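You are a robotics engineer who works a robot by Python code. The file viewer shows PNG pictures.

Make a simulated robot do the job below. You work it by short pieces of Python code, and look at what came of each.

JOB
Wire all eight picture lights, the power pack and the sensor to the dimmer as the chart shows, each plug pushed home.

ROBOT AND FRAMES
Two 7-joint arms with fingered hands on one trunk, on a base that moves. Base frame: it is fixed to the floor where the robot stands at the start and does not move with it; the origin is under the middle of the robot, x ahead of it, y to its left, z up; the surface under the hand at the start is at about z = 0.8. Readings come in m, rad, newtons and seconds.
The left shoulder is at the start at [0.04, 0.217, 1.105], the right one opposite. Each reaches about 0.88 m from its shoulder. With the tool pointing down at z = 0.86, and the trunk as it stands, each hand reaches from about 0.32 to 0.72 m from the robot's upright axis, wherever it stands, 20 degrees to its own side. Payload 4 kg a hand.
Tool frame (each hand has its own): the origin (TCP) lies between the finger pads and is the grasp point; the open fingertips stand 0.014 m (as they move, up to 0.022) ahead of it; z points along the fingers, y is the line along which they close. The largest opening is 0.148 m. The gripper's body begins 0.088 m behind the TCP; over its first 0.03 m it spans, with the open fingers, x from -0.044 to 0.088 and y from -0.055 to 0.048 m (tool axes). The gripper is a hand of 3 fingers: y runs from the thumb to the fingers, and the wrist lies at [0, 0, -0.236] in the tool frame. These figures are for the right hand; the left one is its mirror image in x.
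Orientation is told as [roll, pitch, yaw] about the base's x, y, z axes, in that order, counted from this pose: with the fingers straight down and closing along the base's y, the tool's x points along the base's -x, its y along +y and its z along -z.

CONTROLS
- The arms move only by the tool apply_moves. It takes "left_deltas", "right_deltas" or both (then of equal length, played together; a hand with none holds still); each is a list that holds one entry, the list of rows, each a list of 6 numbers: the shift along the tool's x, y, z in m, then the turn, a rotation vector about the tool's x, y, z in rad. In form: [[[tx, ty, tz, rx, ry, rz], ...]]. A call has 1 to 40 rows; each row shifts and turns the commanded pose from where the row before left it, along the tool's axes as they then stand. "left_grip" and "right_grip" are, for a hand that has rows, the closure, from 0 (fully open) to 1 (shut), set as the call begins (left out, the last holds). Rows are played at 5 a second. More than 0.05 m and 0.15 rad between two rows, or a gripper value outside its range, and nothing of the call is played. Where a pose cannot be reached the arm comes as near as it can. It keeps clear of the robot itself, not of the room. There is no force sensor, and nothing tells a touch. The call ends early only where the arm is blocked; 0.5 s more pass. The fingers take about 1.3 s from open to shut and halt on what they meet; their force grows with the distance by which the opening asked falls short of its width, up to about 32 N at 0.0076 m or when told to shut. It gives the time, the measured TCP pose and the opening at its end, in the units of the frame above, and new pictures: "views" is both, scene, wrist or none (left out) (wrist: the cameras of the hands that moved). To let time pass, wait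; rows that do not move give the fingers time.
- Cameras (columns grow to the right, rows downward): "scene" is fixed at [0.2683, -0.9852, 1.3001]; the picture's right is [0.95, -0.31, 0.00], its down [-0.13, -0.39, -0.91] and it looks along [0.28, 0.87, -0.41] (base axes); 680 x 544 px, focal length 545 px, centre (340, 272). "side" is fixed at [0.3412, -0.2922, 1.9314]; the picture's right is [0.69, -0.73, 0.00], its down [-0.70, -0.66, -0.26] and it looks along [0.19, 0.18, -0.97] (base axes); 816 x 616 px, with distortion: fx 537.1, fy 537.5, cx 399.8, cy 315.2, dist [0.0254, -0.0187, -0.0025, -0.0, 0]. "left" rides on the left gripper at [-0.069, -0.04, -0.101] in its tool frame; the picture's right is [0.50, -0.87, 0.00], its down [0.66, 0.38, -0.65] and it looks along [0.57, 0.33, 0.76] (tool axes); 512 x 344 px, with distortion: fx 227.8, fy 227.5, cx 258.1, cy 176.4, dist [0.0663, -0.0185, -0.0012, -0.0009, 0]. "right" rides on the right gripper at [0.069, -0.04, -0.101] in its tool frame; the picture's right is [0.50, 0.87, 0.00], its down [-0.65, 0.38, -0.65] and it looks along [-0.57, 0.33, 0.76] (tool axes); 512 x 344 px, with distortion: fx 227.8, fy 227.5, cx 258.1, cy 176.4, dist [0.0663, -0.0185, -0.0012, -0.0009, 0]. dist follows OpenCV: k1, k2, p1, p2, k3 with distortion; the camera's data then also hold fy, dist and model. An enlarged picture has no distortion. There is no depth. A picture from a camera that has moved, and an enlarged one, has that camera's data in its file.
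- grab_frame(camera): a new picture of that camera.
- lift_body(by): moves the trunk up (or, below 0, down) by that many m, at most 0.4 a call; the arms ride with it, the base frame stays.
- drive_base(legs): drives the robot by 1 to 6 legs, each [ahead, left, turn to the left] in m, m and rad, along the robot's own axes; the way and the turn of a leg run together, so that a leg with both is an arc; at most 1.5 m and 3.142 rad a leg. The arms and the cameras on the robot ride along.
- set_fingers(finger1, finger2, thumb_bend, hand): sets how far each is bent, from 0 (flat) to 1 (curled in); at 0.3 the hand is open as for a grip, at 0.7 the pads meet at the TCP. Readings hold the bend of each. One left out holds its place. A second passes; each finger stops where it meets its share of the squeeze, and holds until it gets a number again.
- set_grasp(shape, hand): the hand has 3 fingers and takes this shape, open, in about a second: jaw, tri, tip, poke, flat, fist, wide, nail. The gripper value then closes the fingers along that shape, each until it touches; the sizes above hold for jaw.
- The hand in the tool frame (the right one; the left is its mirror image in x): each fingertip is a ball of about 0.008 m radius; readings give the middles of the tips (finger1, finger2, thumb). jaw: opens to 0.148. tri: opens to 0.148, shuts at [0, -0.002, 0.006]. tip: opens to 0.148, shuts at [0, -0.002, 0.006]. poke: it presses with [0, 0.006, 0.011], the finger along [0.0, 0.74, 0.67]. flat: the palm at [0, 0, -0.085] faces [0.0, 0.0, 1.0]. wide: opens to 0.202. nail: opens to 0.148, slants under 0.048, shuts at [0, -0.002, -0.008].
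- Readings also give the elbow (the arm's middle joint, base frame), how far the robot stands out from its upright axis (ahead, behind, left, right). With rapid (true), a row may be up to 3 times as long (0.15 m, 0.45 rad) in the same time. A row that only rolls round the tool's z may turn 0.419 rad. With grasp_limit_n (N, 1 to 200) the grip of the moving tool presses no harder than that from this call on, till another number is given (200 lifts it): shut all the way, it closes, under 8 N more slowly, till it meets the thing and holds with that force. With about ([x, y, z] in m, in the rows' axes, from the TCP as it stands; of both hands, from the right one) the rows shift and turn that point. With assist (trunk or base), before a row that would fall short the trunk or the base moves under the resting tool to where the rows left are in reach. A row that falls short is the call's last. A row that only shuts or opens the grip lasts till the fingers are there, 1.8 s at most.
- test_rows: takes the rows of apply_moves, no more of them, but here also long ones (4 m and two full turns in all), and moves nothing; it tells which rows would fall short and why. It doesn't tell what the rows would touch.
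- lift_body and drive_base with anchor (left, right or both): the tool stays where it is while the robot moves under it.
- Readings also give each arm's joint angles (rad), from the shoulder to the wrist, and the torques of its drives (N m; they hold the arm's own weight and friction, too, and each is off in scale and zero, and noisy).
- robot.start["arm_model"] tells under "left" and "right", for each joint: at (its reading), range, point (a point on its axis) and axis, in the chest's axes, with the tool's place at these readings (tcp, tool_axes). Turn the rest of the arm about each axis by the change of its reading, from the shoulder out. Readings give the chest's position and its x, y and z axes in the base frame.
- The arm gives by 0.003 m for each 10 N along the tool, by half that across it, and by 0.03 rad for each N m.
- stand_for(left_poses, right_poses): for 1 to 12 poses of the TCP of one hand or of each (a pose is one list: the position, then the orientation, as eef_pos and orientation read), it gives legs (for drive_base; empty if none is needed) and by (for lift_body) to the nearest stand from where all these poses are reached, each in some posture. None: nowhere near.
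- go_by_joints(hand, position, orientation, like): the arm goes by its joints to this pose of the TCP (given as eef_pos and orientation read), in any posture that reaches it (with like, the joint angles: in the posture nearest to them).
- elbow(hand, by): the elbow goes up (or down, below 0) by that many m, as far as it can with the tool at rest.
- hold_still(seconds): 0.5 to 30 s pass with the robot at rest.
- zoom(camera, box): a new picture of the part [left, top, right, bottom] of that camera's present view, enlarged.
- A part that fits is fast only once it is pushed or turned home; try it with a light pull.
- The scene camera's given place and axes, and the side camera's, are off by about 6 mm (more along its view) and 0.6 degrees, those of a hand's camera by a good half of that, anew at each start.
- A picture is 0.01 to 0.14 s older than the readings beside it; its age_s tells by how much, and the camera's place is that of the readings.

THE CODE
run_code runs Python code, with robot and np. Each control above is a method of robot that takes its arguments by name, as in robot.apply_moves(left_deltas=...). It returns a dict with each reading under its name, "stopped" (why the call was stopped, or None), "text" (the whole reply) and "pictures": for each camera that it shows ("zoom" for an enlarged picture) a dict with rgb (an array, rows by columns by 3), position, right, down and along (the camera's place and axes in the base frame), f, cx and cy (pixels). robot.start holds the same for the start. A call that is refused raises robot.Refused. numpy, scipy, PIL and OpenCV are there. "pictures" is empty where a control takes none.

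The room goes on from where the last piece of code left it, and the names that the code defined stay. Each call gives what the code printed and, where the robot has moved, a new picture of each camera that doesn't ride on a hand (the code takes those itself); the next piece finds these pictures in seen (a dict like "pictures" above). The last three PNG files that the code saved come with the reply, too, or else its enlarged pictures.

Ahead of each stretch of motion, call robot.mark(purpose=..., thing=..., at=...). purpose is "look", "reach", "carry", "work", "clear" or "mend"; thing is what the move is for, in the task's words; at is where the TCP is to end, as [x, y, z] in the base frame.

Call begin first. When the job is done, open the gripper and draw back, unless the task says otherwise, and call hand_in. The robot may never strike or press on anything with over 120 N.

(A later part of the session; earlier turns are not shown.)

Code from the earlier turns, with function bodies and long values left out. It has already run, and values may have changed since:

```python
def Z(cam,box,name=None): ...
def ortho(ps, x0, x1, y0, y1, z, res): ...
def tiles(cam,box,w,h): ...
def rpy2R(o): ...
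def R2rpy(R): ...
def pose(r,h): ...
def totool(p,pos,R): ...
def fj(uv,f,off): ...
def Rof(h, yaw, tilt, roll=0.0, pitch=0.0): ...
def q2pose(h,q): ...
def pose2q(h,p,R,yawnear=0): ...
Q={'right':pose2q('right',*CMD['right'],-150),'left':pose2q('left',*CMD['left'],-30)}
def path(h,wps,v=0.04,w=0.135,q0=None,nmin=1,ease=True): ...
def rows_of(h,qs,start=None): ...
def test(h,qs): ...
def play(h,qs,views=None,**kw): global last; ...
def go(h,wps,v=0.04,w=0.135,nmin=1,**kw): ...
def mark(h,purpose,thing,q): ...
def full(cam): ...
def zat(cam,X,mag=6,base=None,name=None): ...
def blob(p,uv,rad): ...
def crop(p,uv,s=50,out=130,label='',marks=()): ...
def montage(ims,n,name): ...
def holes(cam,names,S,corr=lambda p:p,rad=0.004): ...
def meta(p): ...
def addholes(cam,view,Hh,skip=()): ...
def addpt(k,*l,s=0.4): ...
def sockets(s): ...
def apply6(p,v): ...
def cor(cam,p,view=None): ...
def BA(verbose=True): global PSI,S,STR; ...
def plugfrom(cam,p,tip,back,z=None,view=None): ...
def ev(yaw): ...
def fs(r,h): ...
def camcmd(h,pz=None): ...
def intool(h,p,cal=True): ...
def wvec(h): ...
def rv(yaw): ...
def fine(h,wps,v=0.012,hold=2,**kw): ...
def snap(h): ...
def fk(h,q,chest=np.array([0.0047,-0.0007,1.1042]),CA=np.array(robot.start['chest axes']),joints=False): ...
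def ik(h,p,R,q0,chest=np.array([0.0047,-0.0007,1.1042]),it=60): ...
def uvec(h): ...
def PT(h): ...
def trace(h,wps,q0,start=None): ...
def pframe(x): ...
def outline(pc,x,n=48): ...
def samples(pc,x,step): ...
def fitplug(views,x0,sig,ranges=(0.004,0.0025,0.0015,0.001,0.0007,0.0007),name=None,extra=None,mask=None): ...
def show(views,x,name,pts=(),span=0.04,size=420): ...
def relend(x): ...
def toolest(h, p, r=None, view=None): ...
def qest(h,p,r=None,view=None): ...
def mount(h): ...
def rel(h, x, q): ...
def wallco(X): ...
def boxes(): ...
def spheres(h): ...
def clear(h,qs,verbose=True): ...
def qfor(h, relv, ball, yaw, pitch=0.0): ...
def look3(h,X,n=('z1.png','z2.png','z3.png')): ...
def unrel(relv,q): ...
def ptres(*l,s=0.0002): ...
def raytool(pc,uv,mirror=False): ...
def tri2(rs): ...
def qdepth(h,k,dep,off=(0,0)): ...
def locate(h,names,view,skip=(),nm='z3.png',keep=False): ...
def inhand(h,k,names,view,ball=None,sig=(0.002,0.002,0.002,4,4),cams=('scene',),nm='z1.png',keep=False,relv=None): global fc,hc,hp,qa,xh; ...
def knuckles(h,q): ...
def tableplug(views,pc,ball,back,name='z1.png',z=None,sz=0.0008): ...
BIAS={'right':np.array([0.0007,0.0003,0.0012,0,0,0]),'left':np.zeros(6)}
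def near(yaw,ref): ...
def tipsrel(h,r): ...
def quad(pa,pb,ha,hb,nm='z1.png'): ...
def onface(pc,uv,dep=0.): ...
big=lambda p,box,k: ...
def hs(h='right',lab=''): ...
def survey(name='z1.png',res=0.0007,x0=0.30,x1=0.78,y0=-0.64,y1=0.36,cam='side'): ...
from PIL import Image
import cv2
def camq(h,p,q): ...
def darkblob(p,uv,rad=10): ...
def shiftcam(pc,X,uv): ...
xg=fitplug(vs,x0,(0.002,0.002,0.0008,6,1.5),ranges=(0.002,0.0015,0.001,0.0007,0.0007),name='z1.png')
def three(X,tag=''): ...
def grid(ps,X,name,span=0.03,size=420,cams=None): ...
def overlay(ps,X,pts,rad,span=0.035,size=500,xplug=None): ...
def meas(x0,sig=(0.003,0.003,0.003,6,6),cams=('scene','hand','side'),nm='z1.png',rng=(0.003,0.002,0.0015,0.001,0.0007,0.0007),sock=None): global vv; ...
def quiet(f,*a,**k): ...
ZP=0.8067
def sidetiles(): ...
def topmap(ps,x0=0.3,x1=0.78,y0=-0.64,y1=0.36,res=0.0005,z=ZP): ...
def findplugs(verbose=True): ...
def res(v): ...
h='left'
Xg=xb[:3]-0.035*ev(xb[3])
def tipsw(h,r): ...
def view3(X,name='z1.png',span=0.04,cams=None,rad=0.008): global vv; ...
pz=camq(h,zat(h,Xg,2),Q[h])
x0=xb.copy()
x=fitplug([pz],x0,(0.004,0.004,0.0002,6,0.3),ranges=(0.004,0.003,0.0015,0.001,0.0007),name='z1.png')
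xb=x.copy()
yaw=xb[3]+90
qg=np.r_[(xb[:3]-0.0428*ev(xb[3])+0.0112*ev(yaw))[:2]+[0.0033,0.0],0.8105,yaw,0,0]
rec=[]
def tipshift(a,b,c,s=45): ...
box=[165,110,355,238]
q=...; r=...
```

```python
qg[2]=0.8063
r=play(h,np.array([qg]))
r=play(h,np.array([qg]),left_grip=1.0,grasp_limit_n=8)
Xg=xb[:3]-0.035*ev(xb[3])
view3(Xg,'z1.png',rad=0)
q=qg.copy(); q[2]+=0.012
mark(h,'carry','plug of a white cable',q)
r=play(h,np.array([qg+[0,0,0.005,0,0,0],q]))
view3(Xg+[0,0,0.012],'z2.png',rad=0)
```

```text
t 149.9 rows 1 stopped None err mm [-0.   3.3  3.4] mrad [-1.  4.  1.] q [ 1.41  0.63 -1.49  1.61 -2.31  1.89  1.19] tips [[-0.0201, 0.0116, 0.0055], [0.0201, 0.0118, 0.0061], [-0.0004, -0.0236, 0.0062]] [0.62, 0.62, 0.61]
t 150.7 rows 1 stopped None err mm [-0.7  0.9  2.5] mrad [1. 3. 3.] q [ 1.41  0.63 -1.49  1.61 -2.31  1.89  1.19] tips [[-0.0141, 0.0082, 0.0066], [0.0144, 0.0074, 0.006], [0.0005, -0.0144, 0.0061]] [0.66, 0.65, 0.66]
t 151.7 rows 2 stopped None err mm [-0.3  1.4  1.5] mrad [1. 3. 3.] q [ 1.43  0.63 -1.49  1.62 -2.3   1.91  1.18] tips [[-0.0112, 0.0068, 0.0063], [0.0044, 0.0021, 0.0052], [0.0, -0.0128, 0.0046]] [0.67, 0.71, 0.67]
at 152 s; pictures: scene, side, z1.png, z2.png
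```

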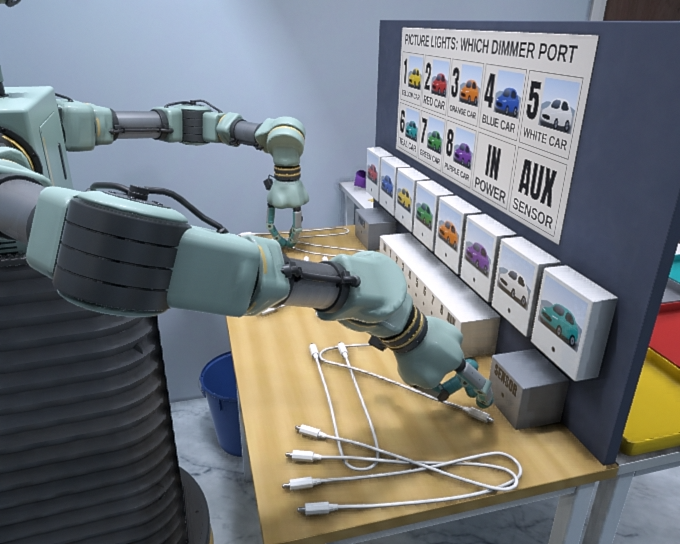

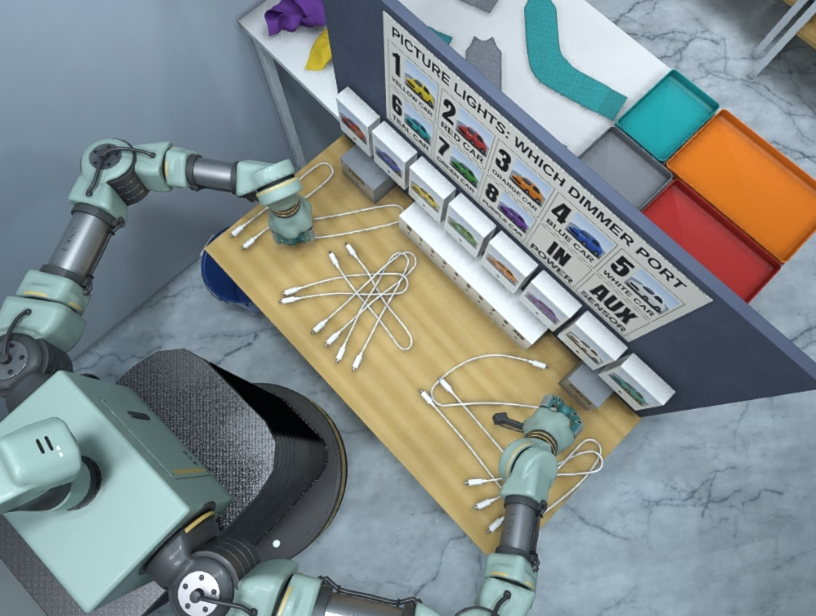

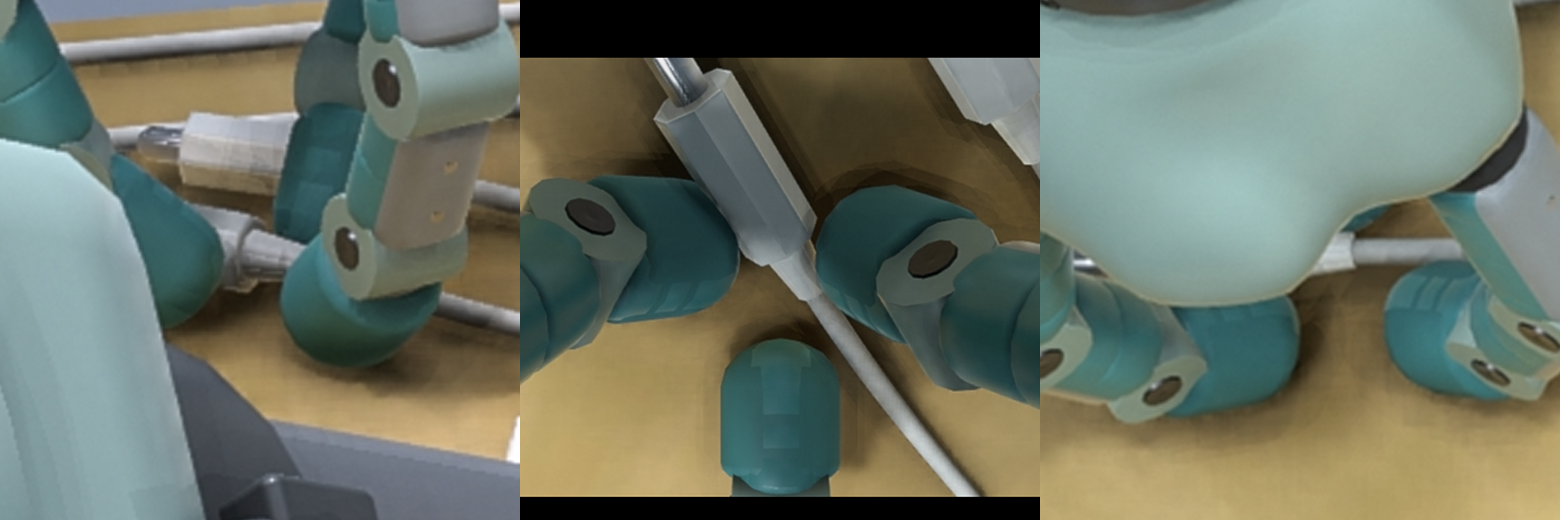

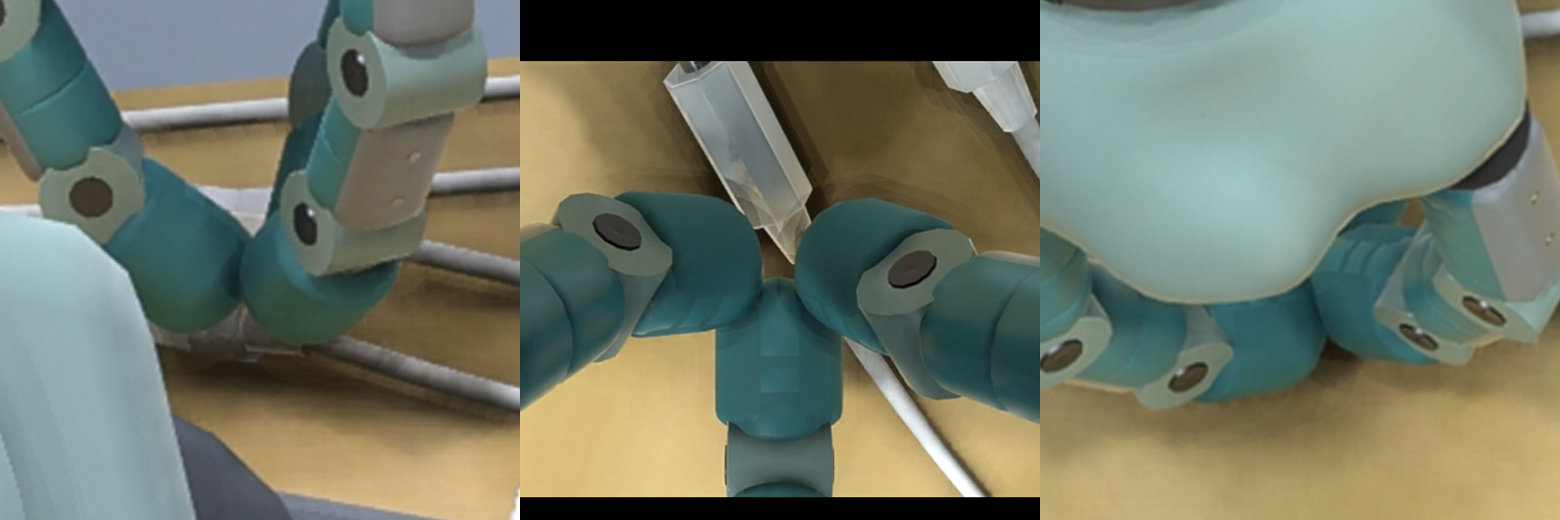

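```python
mark(h,'mend','plug of a white cable',qg)
r=play(h,np.array([Q[h]]),left_grip=0.8,grasp_limit_n=10)
qg[2]=0.8076
r=fine(h,[qg],v=0.012,hold=1)
r=play(h,np.array([qg]),left_grip=1.0)
r=play(h,np.array([qg-[0,0,0.0012,0,0,0]]*2))
view3(Xg,'z1.png',rad=0)
```

```text
t 153.0 rows 1 stopped None err mm [-0.3  1.3  1.5] mrad [1. 3. 3.] q [ 1.43  0.63 -1.49  1.62 -2.3   1.91  1.18] tips [[-0.0194, 0.0123, 0.0065], [0.0197, 0.0111, 0.0059], [-0.0008, -0.0232, 0.0054]] [0.62, 0.63, 0.62]
t 154.0 rows 2 stopped None err mm [-0.5  1.6  1. ] mrad [1. 3. 3.] q [ 1.41  0.63 -1.49  1.62 -2.31  1.89  1.19] tips [[-0.0194, 0.0123, 0.0065], [0.0197, 0.0111, 0.0059], [-0.0008, -0.0232, 0.0054]] [0.62, 0.63, 0.62]
t 155.4 rows 1 stopped None err mm [-0.3  1.4  1.5] mrad [1. 3. 3.] q [ 1.41  0.63 -1.49  1.61 -2.31  1.89  1.19] tips [[-0.0128, 0.0081, 0.006], [0.0067, 0.004, 0.006], [0.0, -0.0143, 0.0056]] [0.66, 0.7, 0.66]
t 156.5 rows 2 stopped None err mm [-0.4  1.1  2. ] mrad [1. 3. 3.] q [ 1.41  0.63 -1.49  1.61 -2.31  1.89  1.19] tips [[-0.0094, 0.0063, 0.0049], [0.002, 0.0019, 0.0062], [-0.0003, -0.0133, 0.0058]] [0.69, 0.72, 0.67]
at 157 s; pictures: scene, side, z1.png
```

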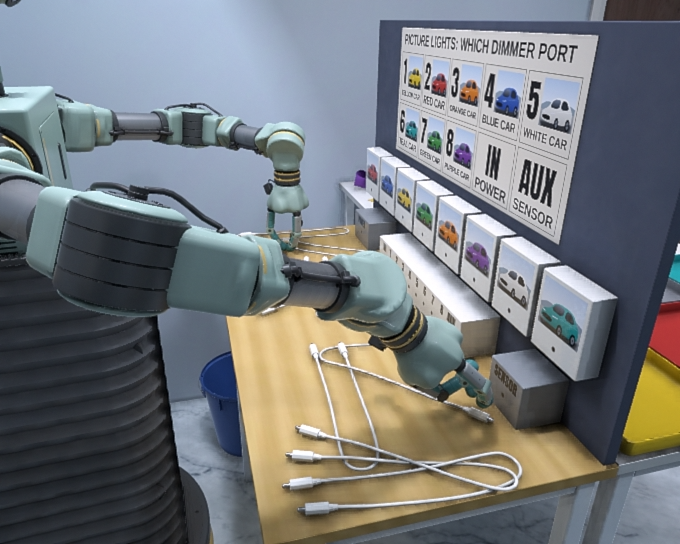

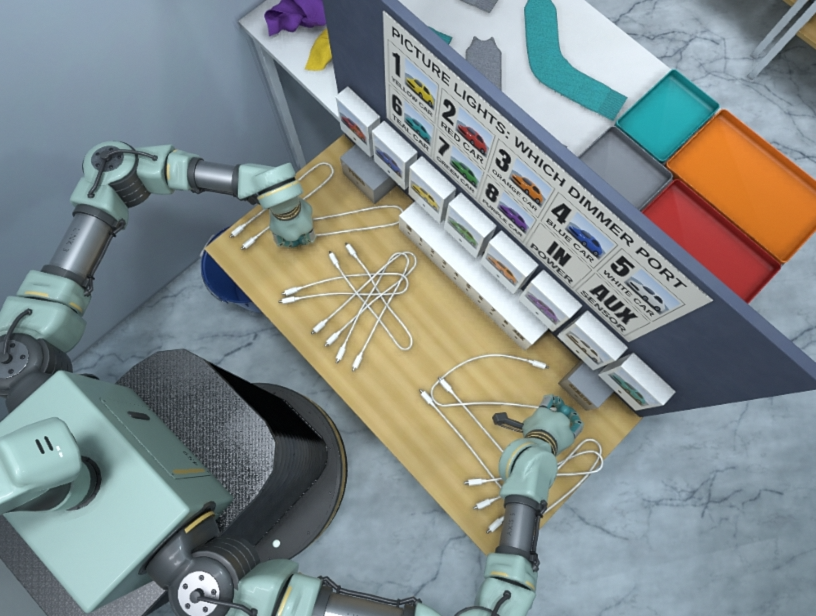

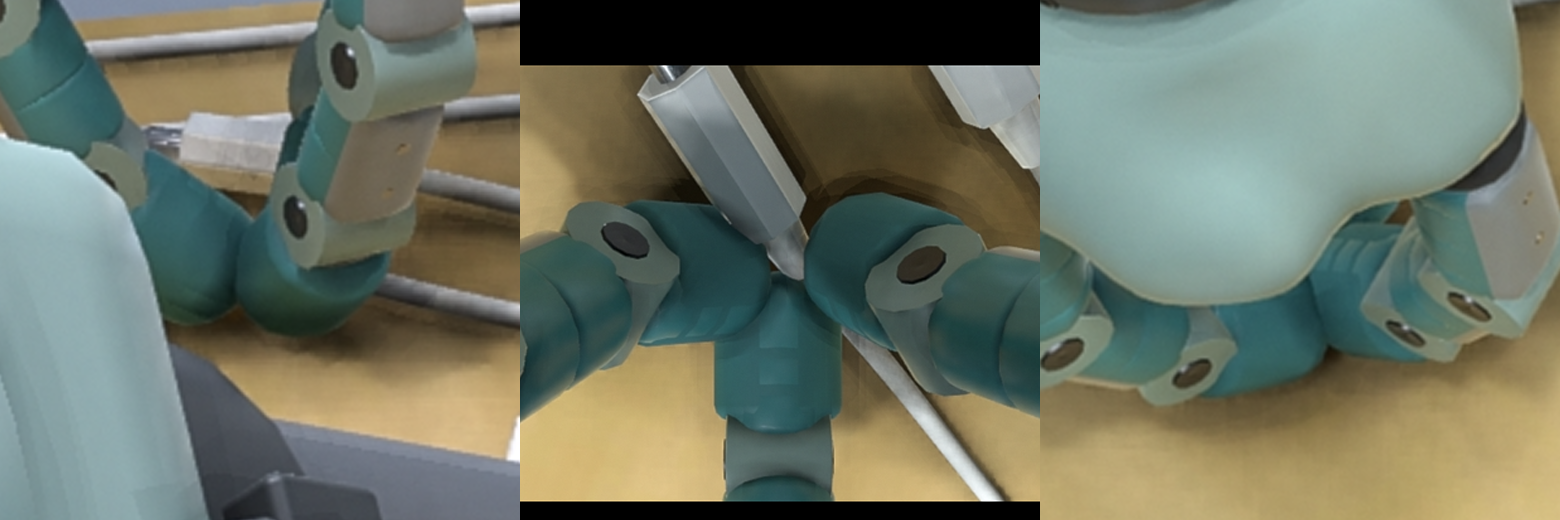

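```python
q=qg.copy(); q[2]+=0.012
mark(h,'carry','plug of a white cable',q)
r=play(h,np.array([qg+[0,0,0.004,0,0,0],q]))
view3(Xg+[0,0,0.012],'z2.png',rad=0)
```

```text
t 157.5 rows 2 stopped None err mm [-0.9  1.8  1.1] mrad [1. 3. 3.] q [ 1.43  0.63 -1.49  1.62 -2.3   1.91  1.18] tips [[-0.0094, 0.0063, 0.0049], [0.002, 0.0019, 0.0062], [-0.0003, -0.0133, 0.0058]] [0.69, 0.72, 0.68]
at 158 s; pictures: scene, side, z2.png
```

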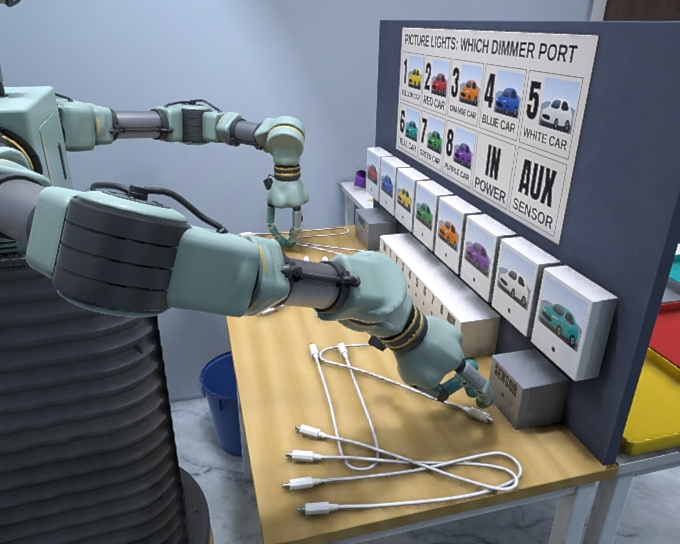

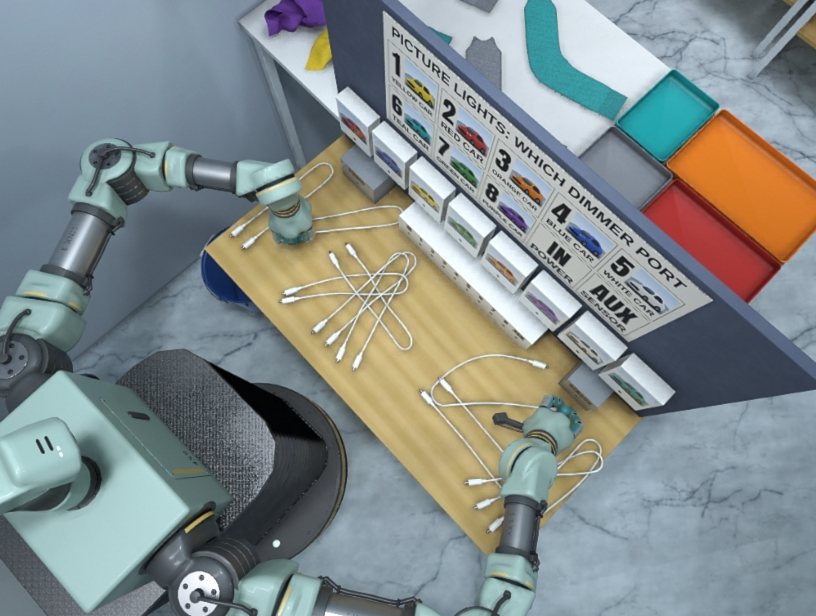

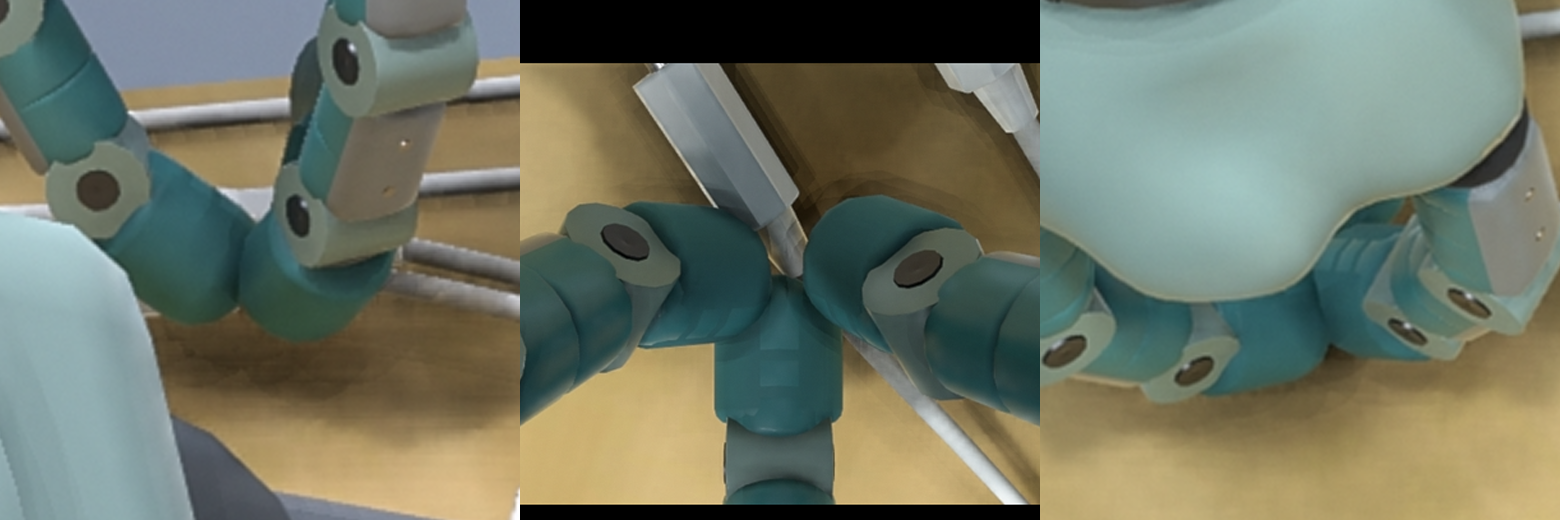

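```python
x0=xb.copy(); x0[:3]+=0.004*ev(xb[3])+[0,0,0.005]; x0[3]=141; x0[4]=-8
Xc=x0[:3]-0.02*ev(x0[3])
vv=[camq(h,zat(h,Xc,2.5),Q[h]),cor('scene',zat('scene',Xc,6)),cor('side',zat('side',Xc,6))]
x=fitplug(vv[:1],x0,(0.004,0.004,0.006,6,10),ranges=(0.004,0.003,0.0015,0.001,0.0007,0.0007))
show(vv,x,'z1.png',span=0.04,size=500)
Image.fromarray(vv[1]['rgb']).save('z2.png')
```

```text
plug [0.4995 0.2261 0.8125] yaw 136.4 pitch -7.6 sd [0.8 1.3 3.6 1.7 4.8] n [(72, 0.03)]
at 158 s; pictures: z1.png, z2.png
```

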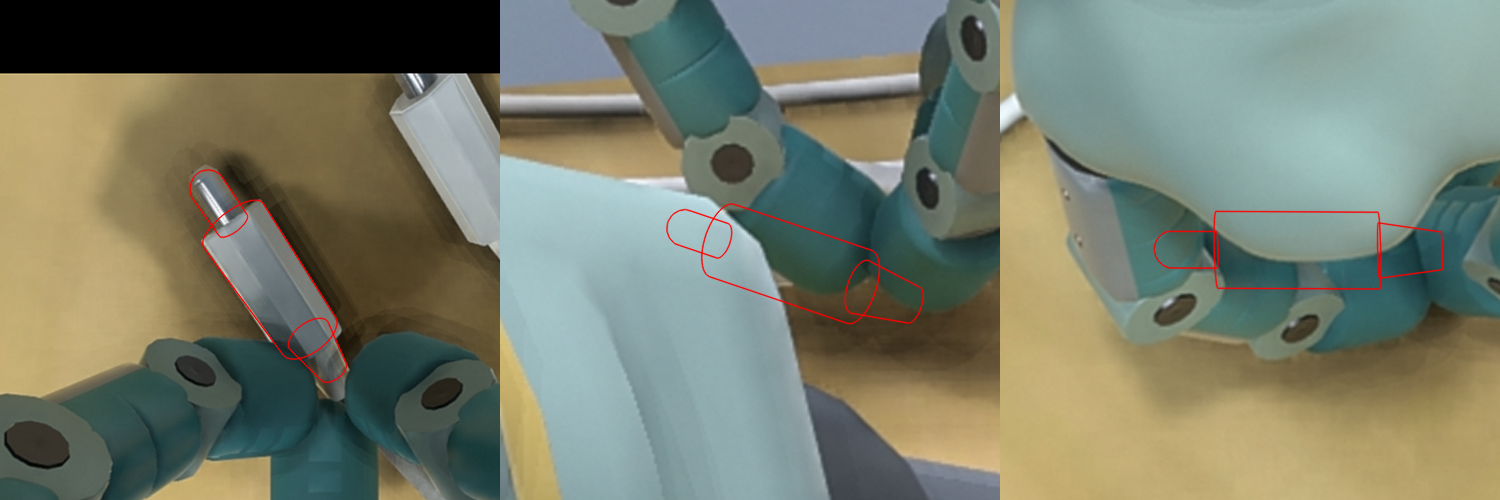

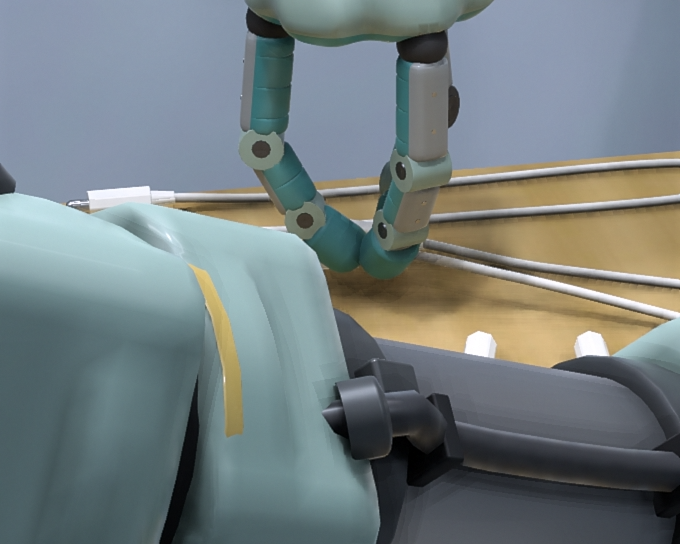

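```python
h='left'
q=Q[h].copy(); q[2]=0.8085
mark(h,'clear','plug of a white cable',q)
r=go(h,[q],v=0.012)
q2=q.copy(); q2[2]=0.85
r=play(h,np.array([q+[0,0,0.0005,0,0,0],q+[0,0,0.002,0,0,0],q+[0,0,0.012,0,0,0],q+[0,0,0.03,0,0,0],q2]),left_grip=0.78)
h='right'
x0=xg.copy(); x0[:3]=[0.645,-0.487,ZP]; x0[3]=-50
Xc=x0[:3]-0.02*ev(x0[3])
vv=[cor('scene',zat('scene',Xc,6)),camq(h,zat(h,Xc,3),Q[h]+BIAS[h]),cor('side',zat('side',Xc,6))]
Image.fromarray(np.hstack([cv2.resize(p['rgb'],(680,int(680*p['rgb'].shape[0]/p['rgb'].shape[1])))[:450] for p in vv[:2]])).save('z2.png')
xg=fitplug(vv[:2],x0,(0.006,0.006,0.0003,8,0.5),ranges=(0.006,0.004,0.003,0.0015,0.001,0.0007),name='z1.png')
```

```text
t 158.3 rows 1 stopped None err mm [-1.5  2.   1.1] mrad [3. 4. 3.] q [ 1.41  0.63 -1.49  1.62 -2.31  1.9   1.19] tips [[-0.0094, 0.0063, 0.0049], [0.002, 0.0019, 0.0062], [-0.0003, -0.0133, 0.0058]] [0.69, 0.71, 0.67]
t 160.5 rows 5 stopped None err mm [0.6 1.2 1.7] mrad [1. 3. 3.] q [ 1.49  0.64 -1.49  1.63 -2.27  1.96  1.16] tips [[-0.0207, 0.0123, 0.0057], [0.0213, 0.0119, 0.0056], [-0.0005, -0.0249, 0.0062]] [0.61, 0.61, 0.61]
plug [ 0.6501 -0.4876  0.8065] yaw -53.9 pitch -0.3 sd [0.4 0.4 0.2 0.9 0.4] n [(104, 0.23), (75, 0.27)]
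at 161 s; pictures: scene, side, z2.png, z1.png
```

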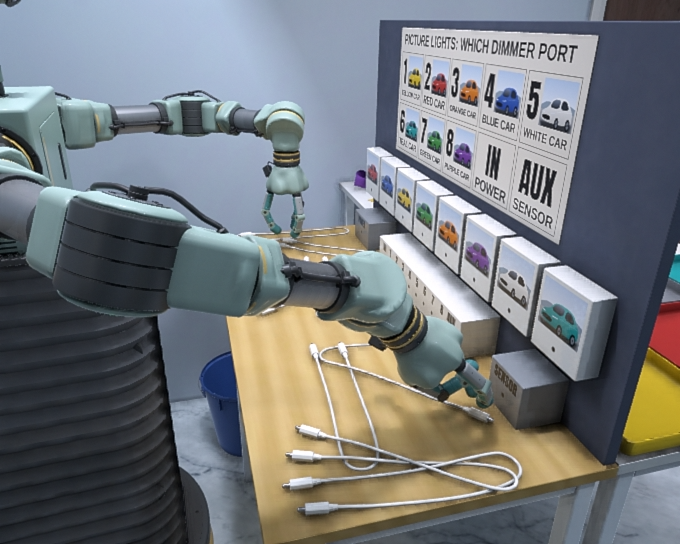

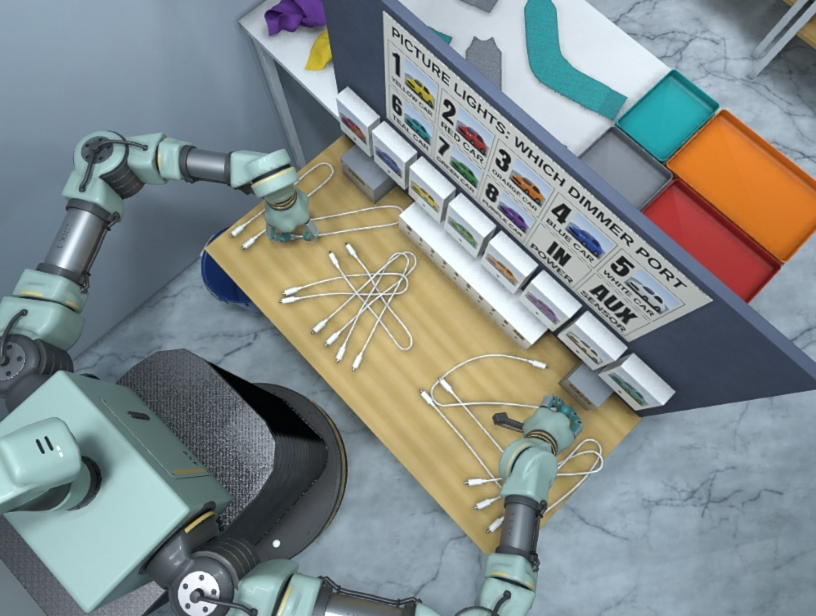

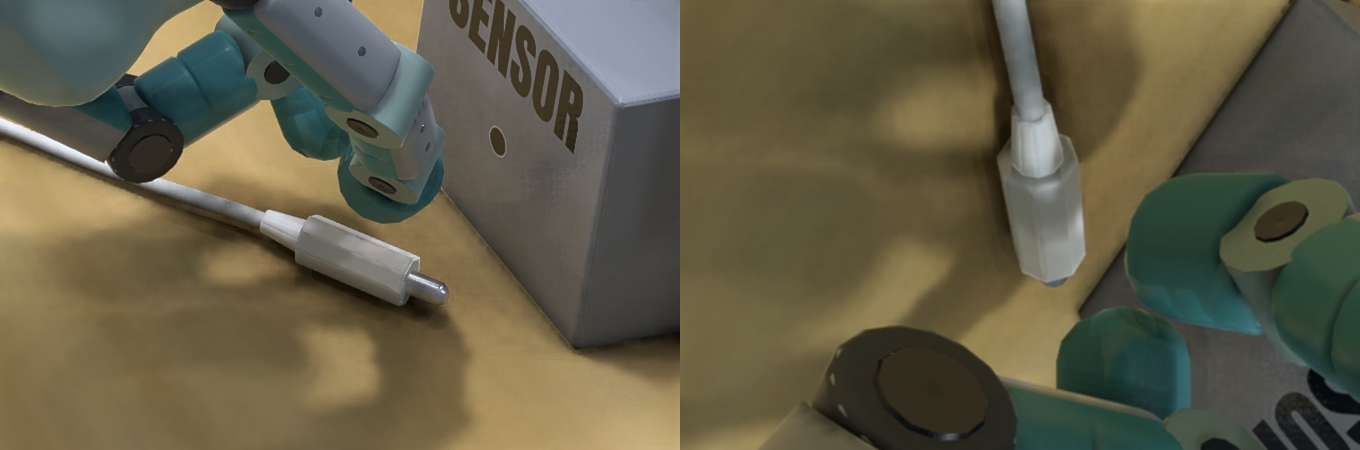

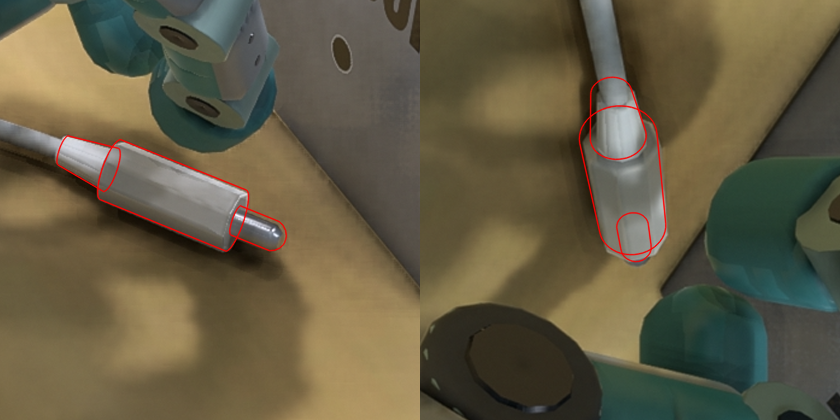

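```python
qg=np.r_[xg[:2]-0.0235*ev(xg[3])[:2]+[0.0006,-0.0005],0.8095,360+xg[3],42,0]
mark(h,'mend','plug of the sensor cable',qg)
q1=qg.copy(); q1[2]=0.826
r=go(h,[q1],v=0.02,w=0.13,grasp_limit_n=14)
r=robot.set_fingers(finger1=0.645,finger2=0.645,hand=h); print(r['right_fingertips'])
r=fine(h,[qg],v=0.01,hold=1); print(r['right_joint torques'],r['right_eef_pos'])
Xg=qg[:3].copy()
view3(Xg,'z1.png',span=0.03)
```

```text
t 163.7 rows 9 stopped None err mm [-0.7  0.1  0.6] mrad [-2.  1. -1.] q [ 1.68  0.8  -2.11  1.48 -2.66  1.48 -1.68] tips [[0.0073, 0.0041, 0.0057], [-0.0126, 0.006, 0.007], [0.0002, 0.0271, -0.0427]] [0.7, 0.66, 1.0]
[[0.0165, 0.0089, 0.0059], [-0.0168, 0.0101, 0.0067], [-0.0005, 0.0272, -0.0414]]
t 165.9 rows 3 stopped None err mm [ 2.3 -0.2  1.6] mrad [-2.  1. -1.] q [ 1.64  0.79 -2.1   1.46 -2.67  1.46 -1.66] tips [[0.0165, 0.0089, 0.0059], [-0.0168, 0.0101, 0.0067], [-0.0007, 0.0294, -0.0382]] [0.64, 0.64, 1.0]
[17.78, -1.3, 4.73, -1.27, -0.52, -0.29, 0.07] [0.6337, -0.4618, 0.8107]
at 166 s; pictures: scene, side, z1.png
```

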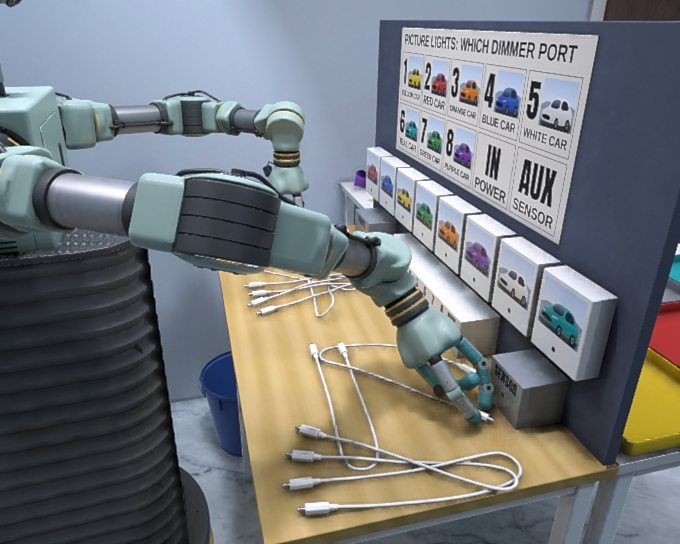

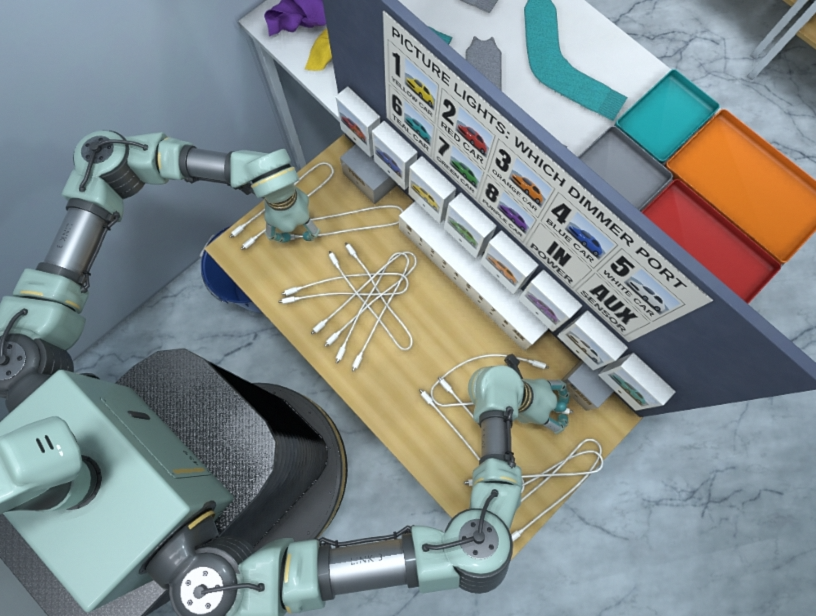

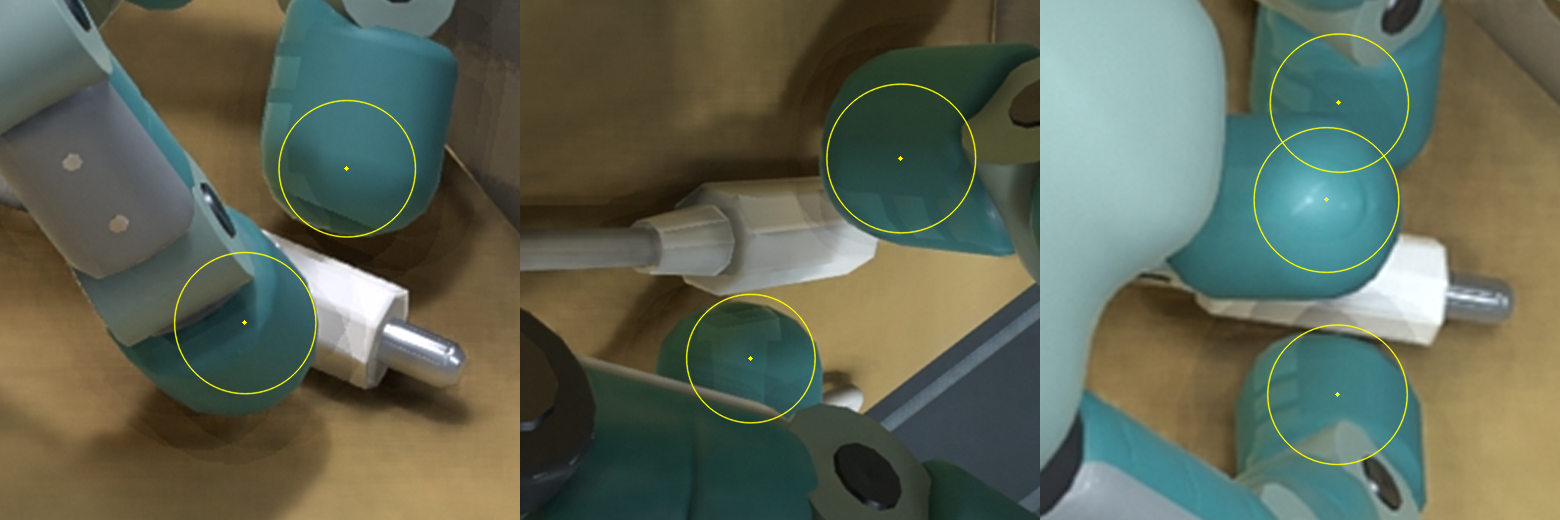

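```python
rec=[robot.zoom(camera=h,box=[170,110,330,217])['pictures']['zoom']]
for z in (0.8070,0.8050,0.8030):
    q=qg.copy(); q[2]=z
    r=play(h,np.array([q,q]))
    rec.append(robot.zoom(camera=h,box=[170,110,330,217])['pictures']['zoom'])
    print(z,r['right_eef_pos'],r['right_joint torques'][:4])
Image.fromarray(np.vstack([np.hstack([p['rgb'] for p in rec[:2]]),np.hstack([p['rgb'] for p in rec[2:]])])).save('z1.png')
for p in rec[1:]: print([tipshift(rec[0]['rgb'],p['rgb'],c,s=25) for c in ((130,180),(300,120),(235,235))])
```

```text
t 166.9 rows 2 stopped None err mm [0.4 0.4 0.9] mrad [-2.  1. -1.] q [ 1.63  0.78 -2.1   1.46 -2.68  1.45 -1.65] tips [[0.0159, 0.0103, 0.0056], [-0.0168, 0.0101, 0.0067], [-0.0007, 0.0294, -0.0382]] [0.64, 0.64, 1.0]
0.807 [0.6318, -0.4612, 0.8075] [17.15, 0.06, 4.47, -1.58]
t 167.8 rows 2 stopped None err mm [1.2 1.3 4.4] mrad [-4. -2. -1.] q [ 1.63  0.78 -2.1   1.46 -2.68  1.45 -1.65] tips [[0.0159, 0.0103, 0.0056], [-0.0168, 0.0101, 0.0067], [-0.0002, 0.0295, -0.0378]] [0.64, 0.64, 1.0]
0.805 [0.6326, -0.4603, 0.809] [15.82, 0.39, 3.57, -0.76]
t 168.7 rows 2 stopped None err mm [0.6 0.4 4.1] mrad [-7. -1. -3.] q [ 1.63  0.78 -2.1   1.46 -2.68  1.45 -1.64] tips [[0.0178, 0.0092, 0.0044], [-0.017, 0.0113, 0.0053], [-0.0002, 0.0299, -0.0378]] [0.64, 0.64, 1.0]
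0.803 [0.632, -0.4612, 0.8067] [15.51, -0.01, 3.27, -0.9]
[array([12. ,  6.9]), array([13.2, 13.2]), array([10.8,  6.1])]
[array([12.4,  6.8]), array([12.1, 14. ]), array([13.4,  2. ])]
[array([12.2,  7. ]), array([14, 14]), array([14. ,  3.1])]
at 169 s; pictures: scene, side, z1.png
```

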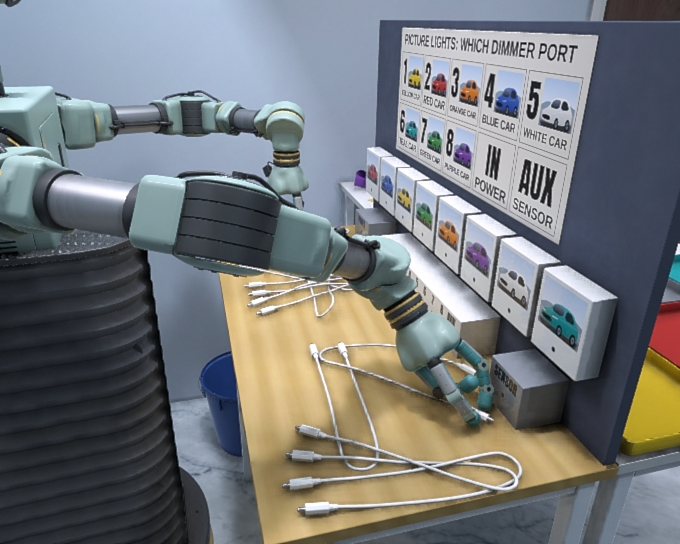

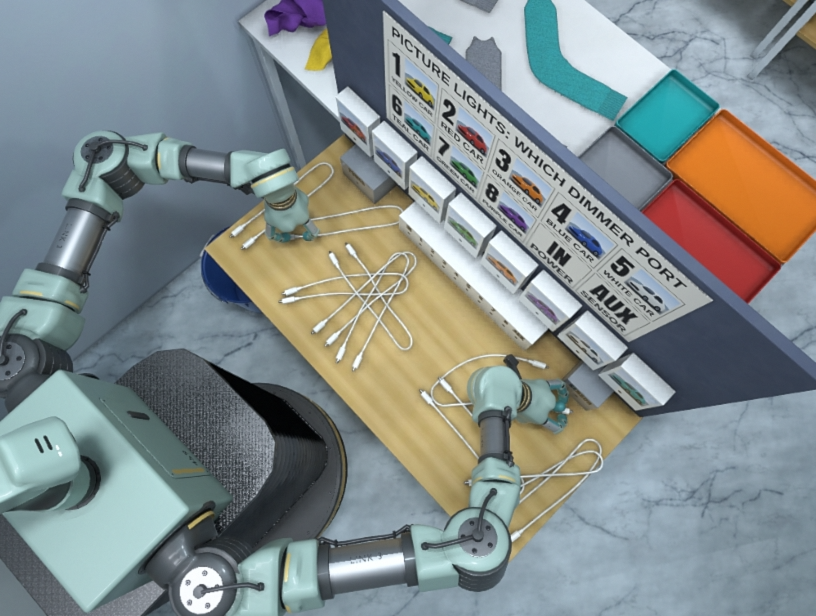

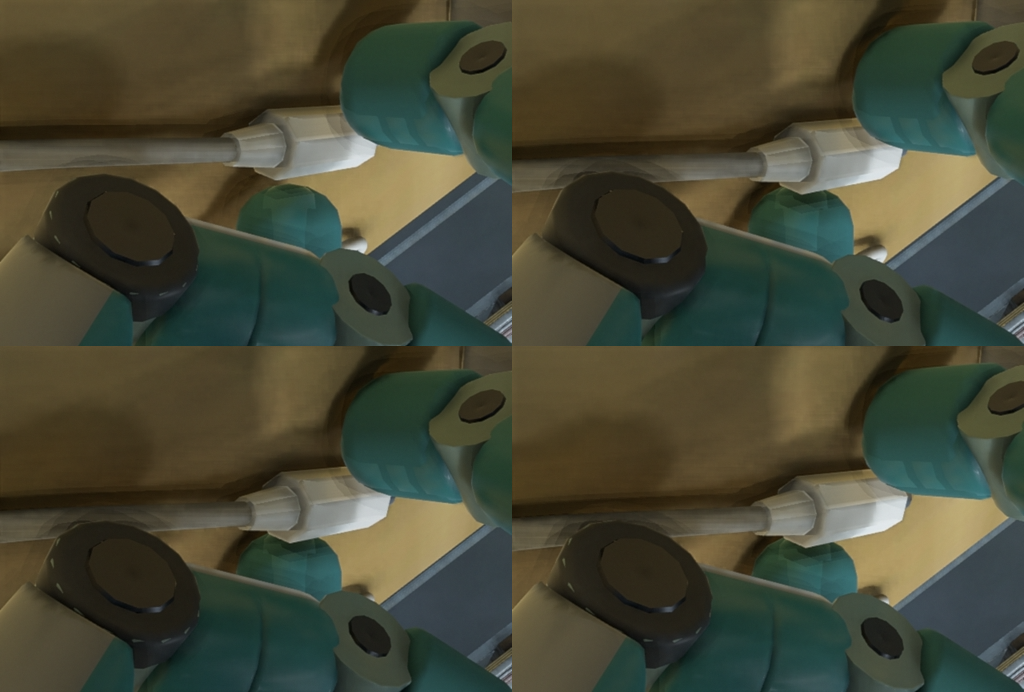

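```python
def meas(x0,sig=(0.003,0.003,0.003,6,6),cams=('scene','hand','side'),nm='z1.png',rng=(0.002,0.0015,0.001,0.0007,0.0007),sock=None,span=0.035):
    global vv
    Xc=x0[:3]-0.015*pframe(x0)[1][:,0]
    vv=[camq(h,zat(h,Xc,3),Q[h]+BIAS[h]) if c=='hand' else cor(c,zat(c,Xc,6)) for c in cams]
    x=fitplug(vv,x0,sig,ranges=rng)
    show(vv,x,nm,pts=[S[sock]] if sock else (),span=span,size=480)
    P_,R_=q2pose(h,Q[h]+BIAS[h]); o,G=pframe(x)
    print('tips in plug frame',[np.round(G.T@(P_+R_@np.array(t)-x[:3])*1000,1) for t in r[h+'_fingertips'][:2]],r[h+'_bend'])
    if sock: print('ball rel socket mm (depth,left,up)',np.round(np.array([ev(PSI),ev(PSI+90),[0,0,1]])@(x[:3]-S[sock])*1000,1),'yaw err',round(x[3]-PSI,1),'pitch',round(x[4],1))
    return x
qg[2]=0.8095
r=play(h,np.array([qg]))
r=robot.set_fingers(finger1=0.70,finger2=0.70,hand=h); print(r['right_fingertips'],r['right_joint torques'][:3])
x1=meas(xg,nm='z1.png')
r=play(h,np.array([qg,qg])); print(r['right_joint torques'][:3])
x1=meas(x1,nm='z2.png')
```

```text
t 169.4 rows 1 stopped None err mm [ 1.2 -0.   1.4] mrad [-1.  2. -3.] q [ 1.64  0.78 -2.1   1.46 -2.67  1.46 -1.65] tips [[0.0161, 0.0089, 0.0059], [-0.0169, 0.0106, 0.0065], [-0.0002, 0.0299, -0.0378]] [0.65, 0.64, 1.0]
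[[0.0096, 0.0066, 0.0081], [-0.0117, 0.0056, 0.0078], [0.0, 0.0278, -0.0392]] [15.24, -0.55, 3.28]
plug [ 0.6493 -0.4883  0.8074] yaw -57.6 pitch -3.9 sd [0.5 0.4 0.7 1.3 1.4] n [(31, 0.1), (32, 0.16), (19, 0.17)]
tips in plug frame [array([-22.3,  10.4,   3.3]), array([-21.9, -10.9,   2.8])] [0.67, 0.66, 1.0]
t 171.2 rows 2 stopped None err mm [1.1 1.5 4.9] mrad [-2. -3. -3.] q [ 1.64  0.79 -2.1   1.47 -2.68  1.46 -1.65] tips [[0.0081, 0.0054, 0.0061], [-0.0129, 0.0066, 0.0092], [0.0, 0.0278, -0.0392]] [0.68, 0.65, 1.0]
[14.5, -0.27, 3.68]
plug [ 0.6498 -0.4876  0.8076] yaw -54.4 pitch -4.2 sd [0.5 0.4 0.6 1.1 1.2] n [(35, 0.1), (28, 0.16), (21, 0.15)]
tips in plug frame [array([-23.5,   9.4,   4. ]), array([-20.5, -11.6,   2.3])] [0.68, 0.65, 1.0]
at 171 s; pictures: scene, side, z1.png, z2.png
```

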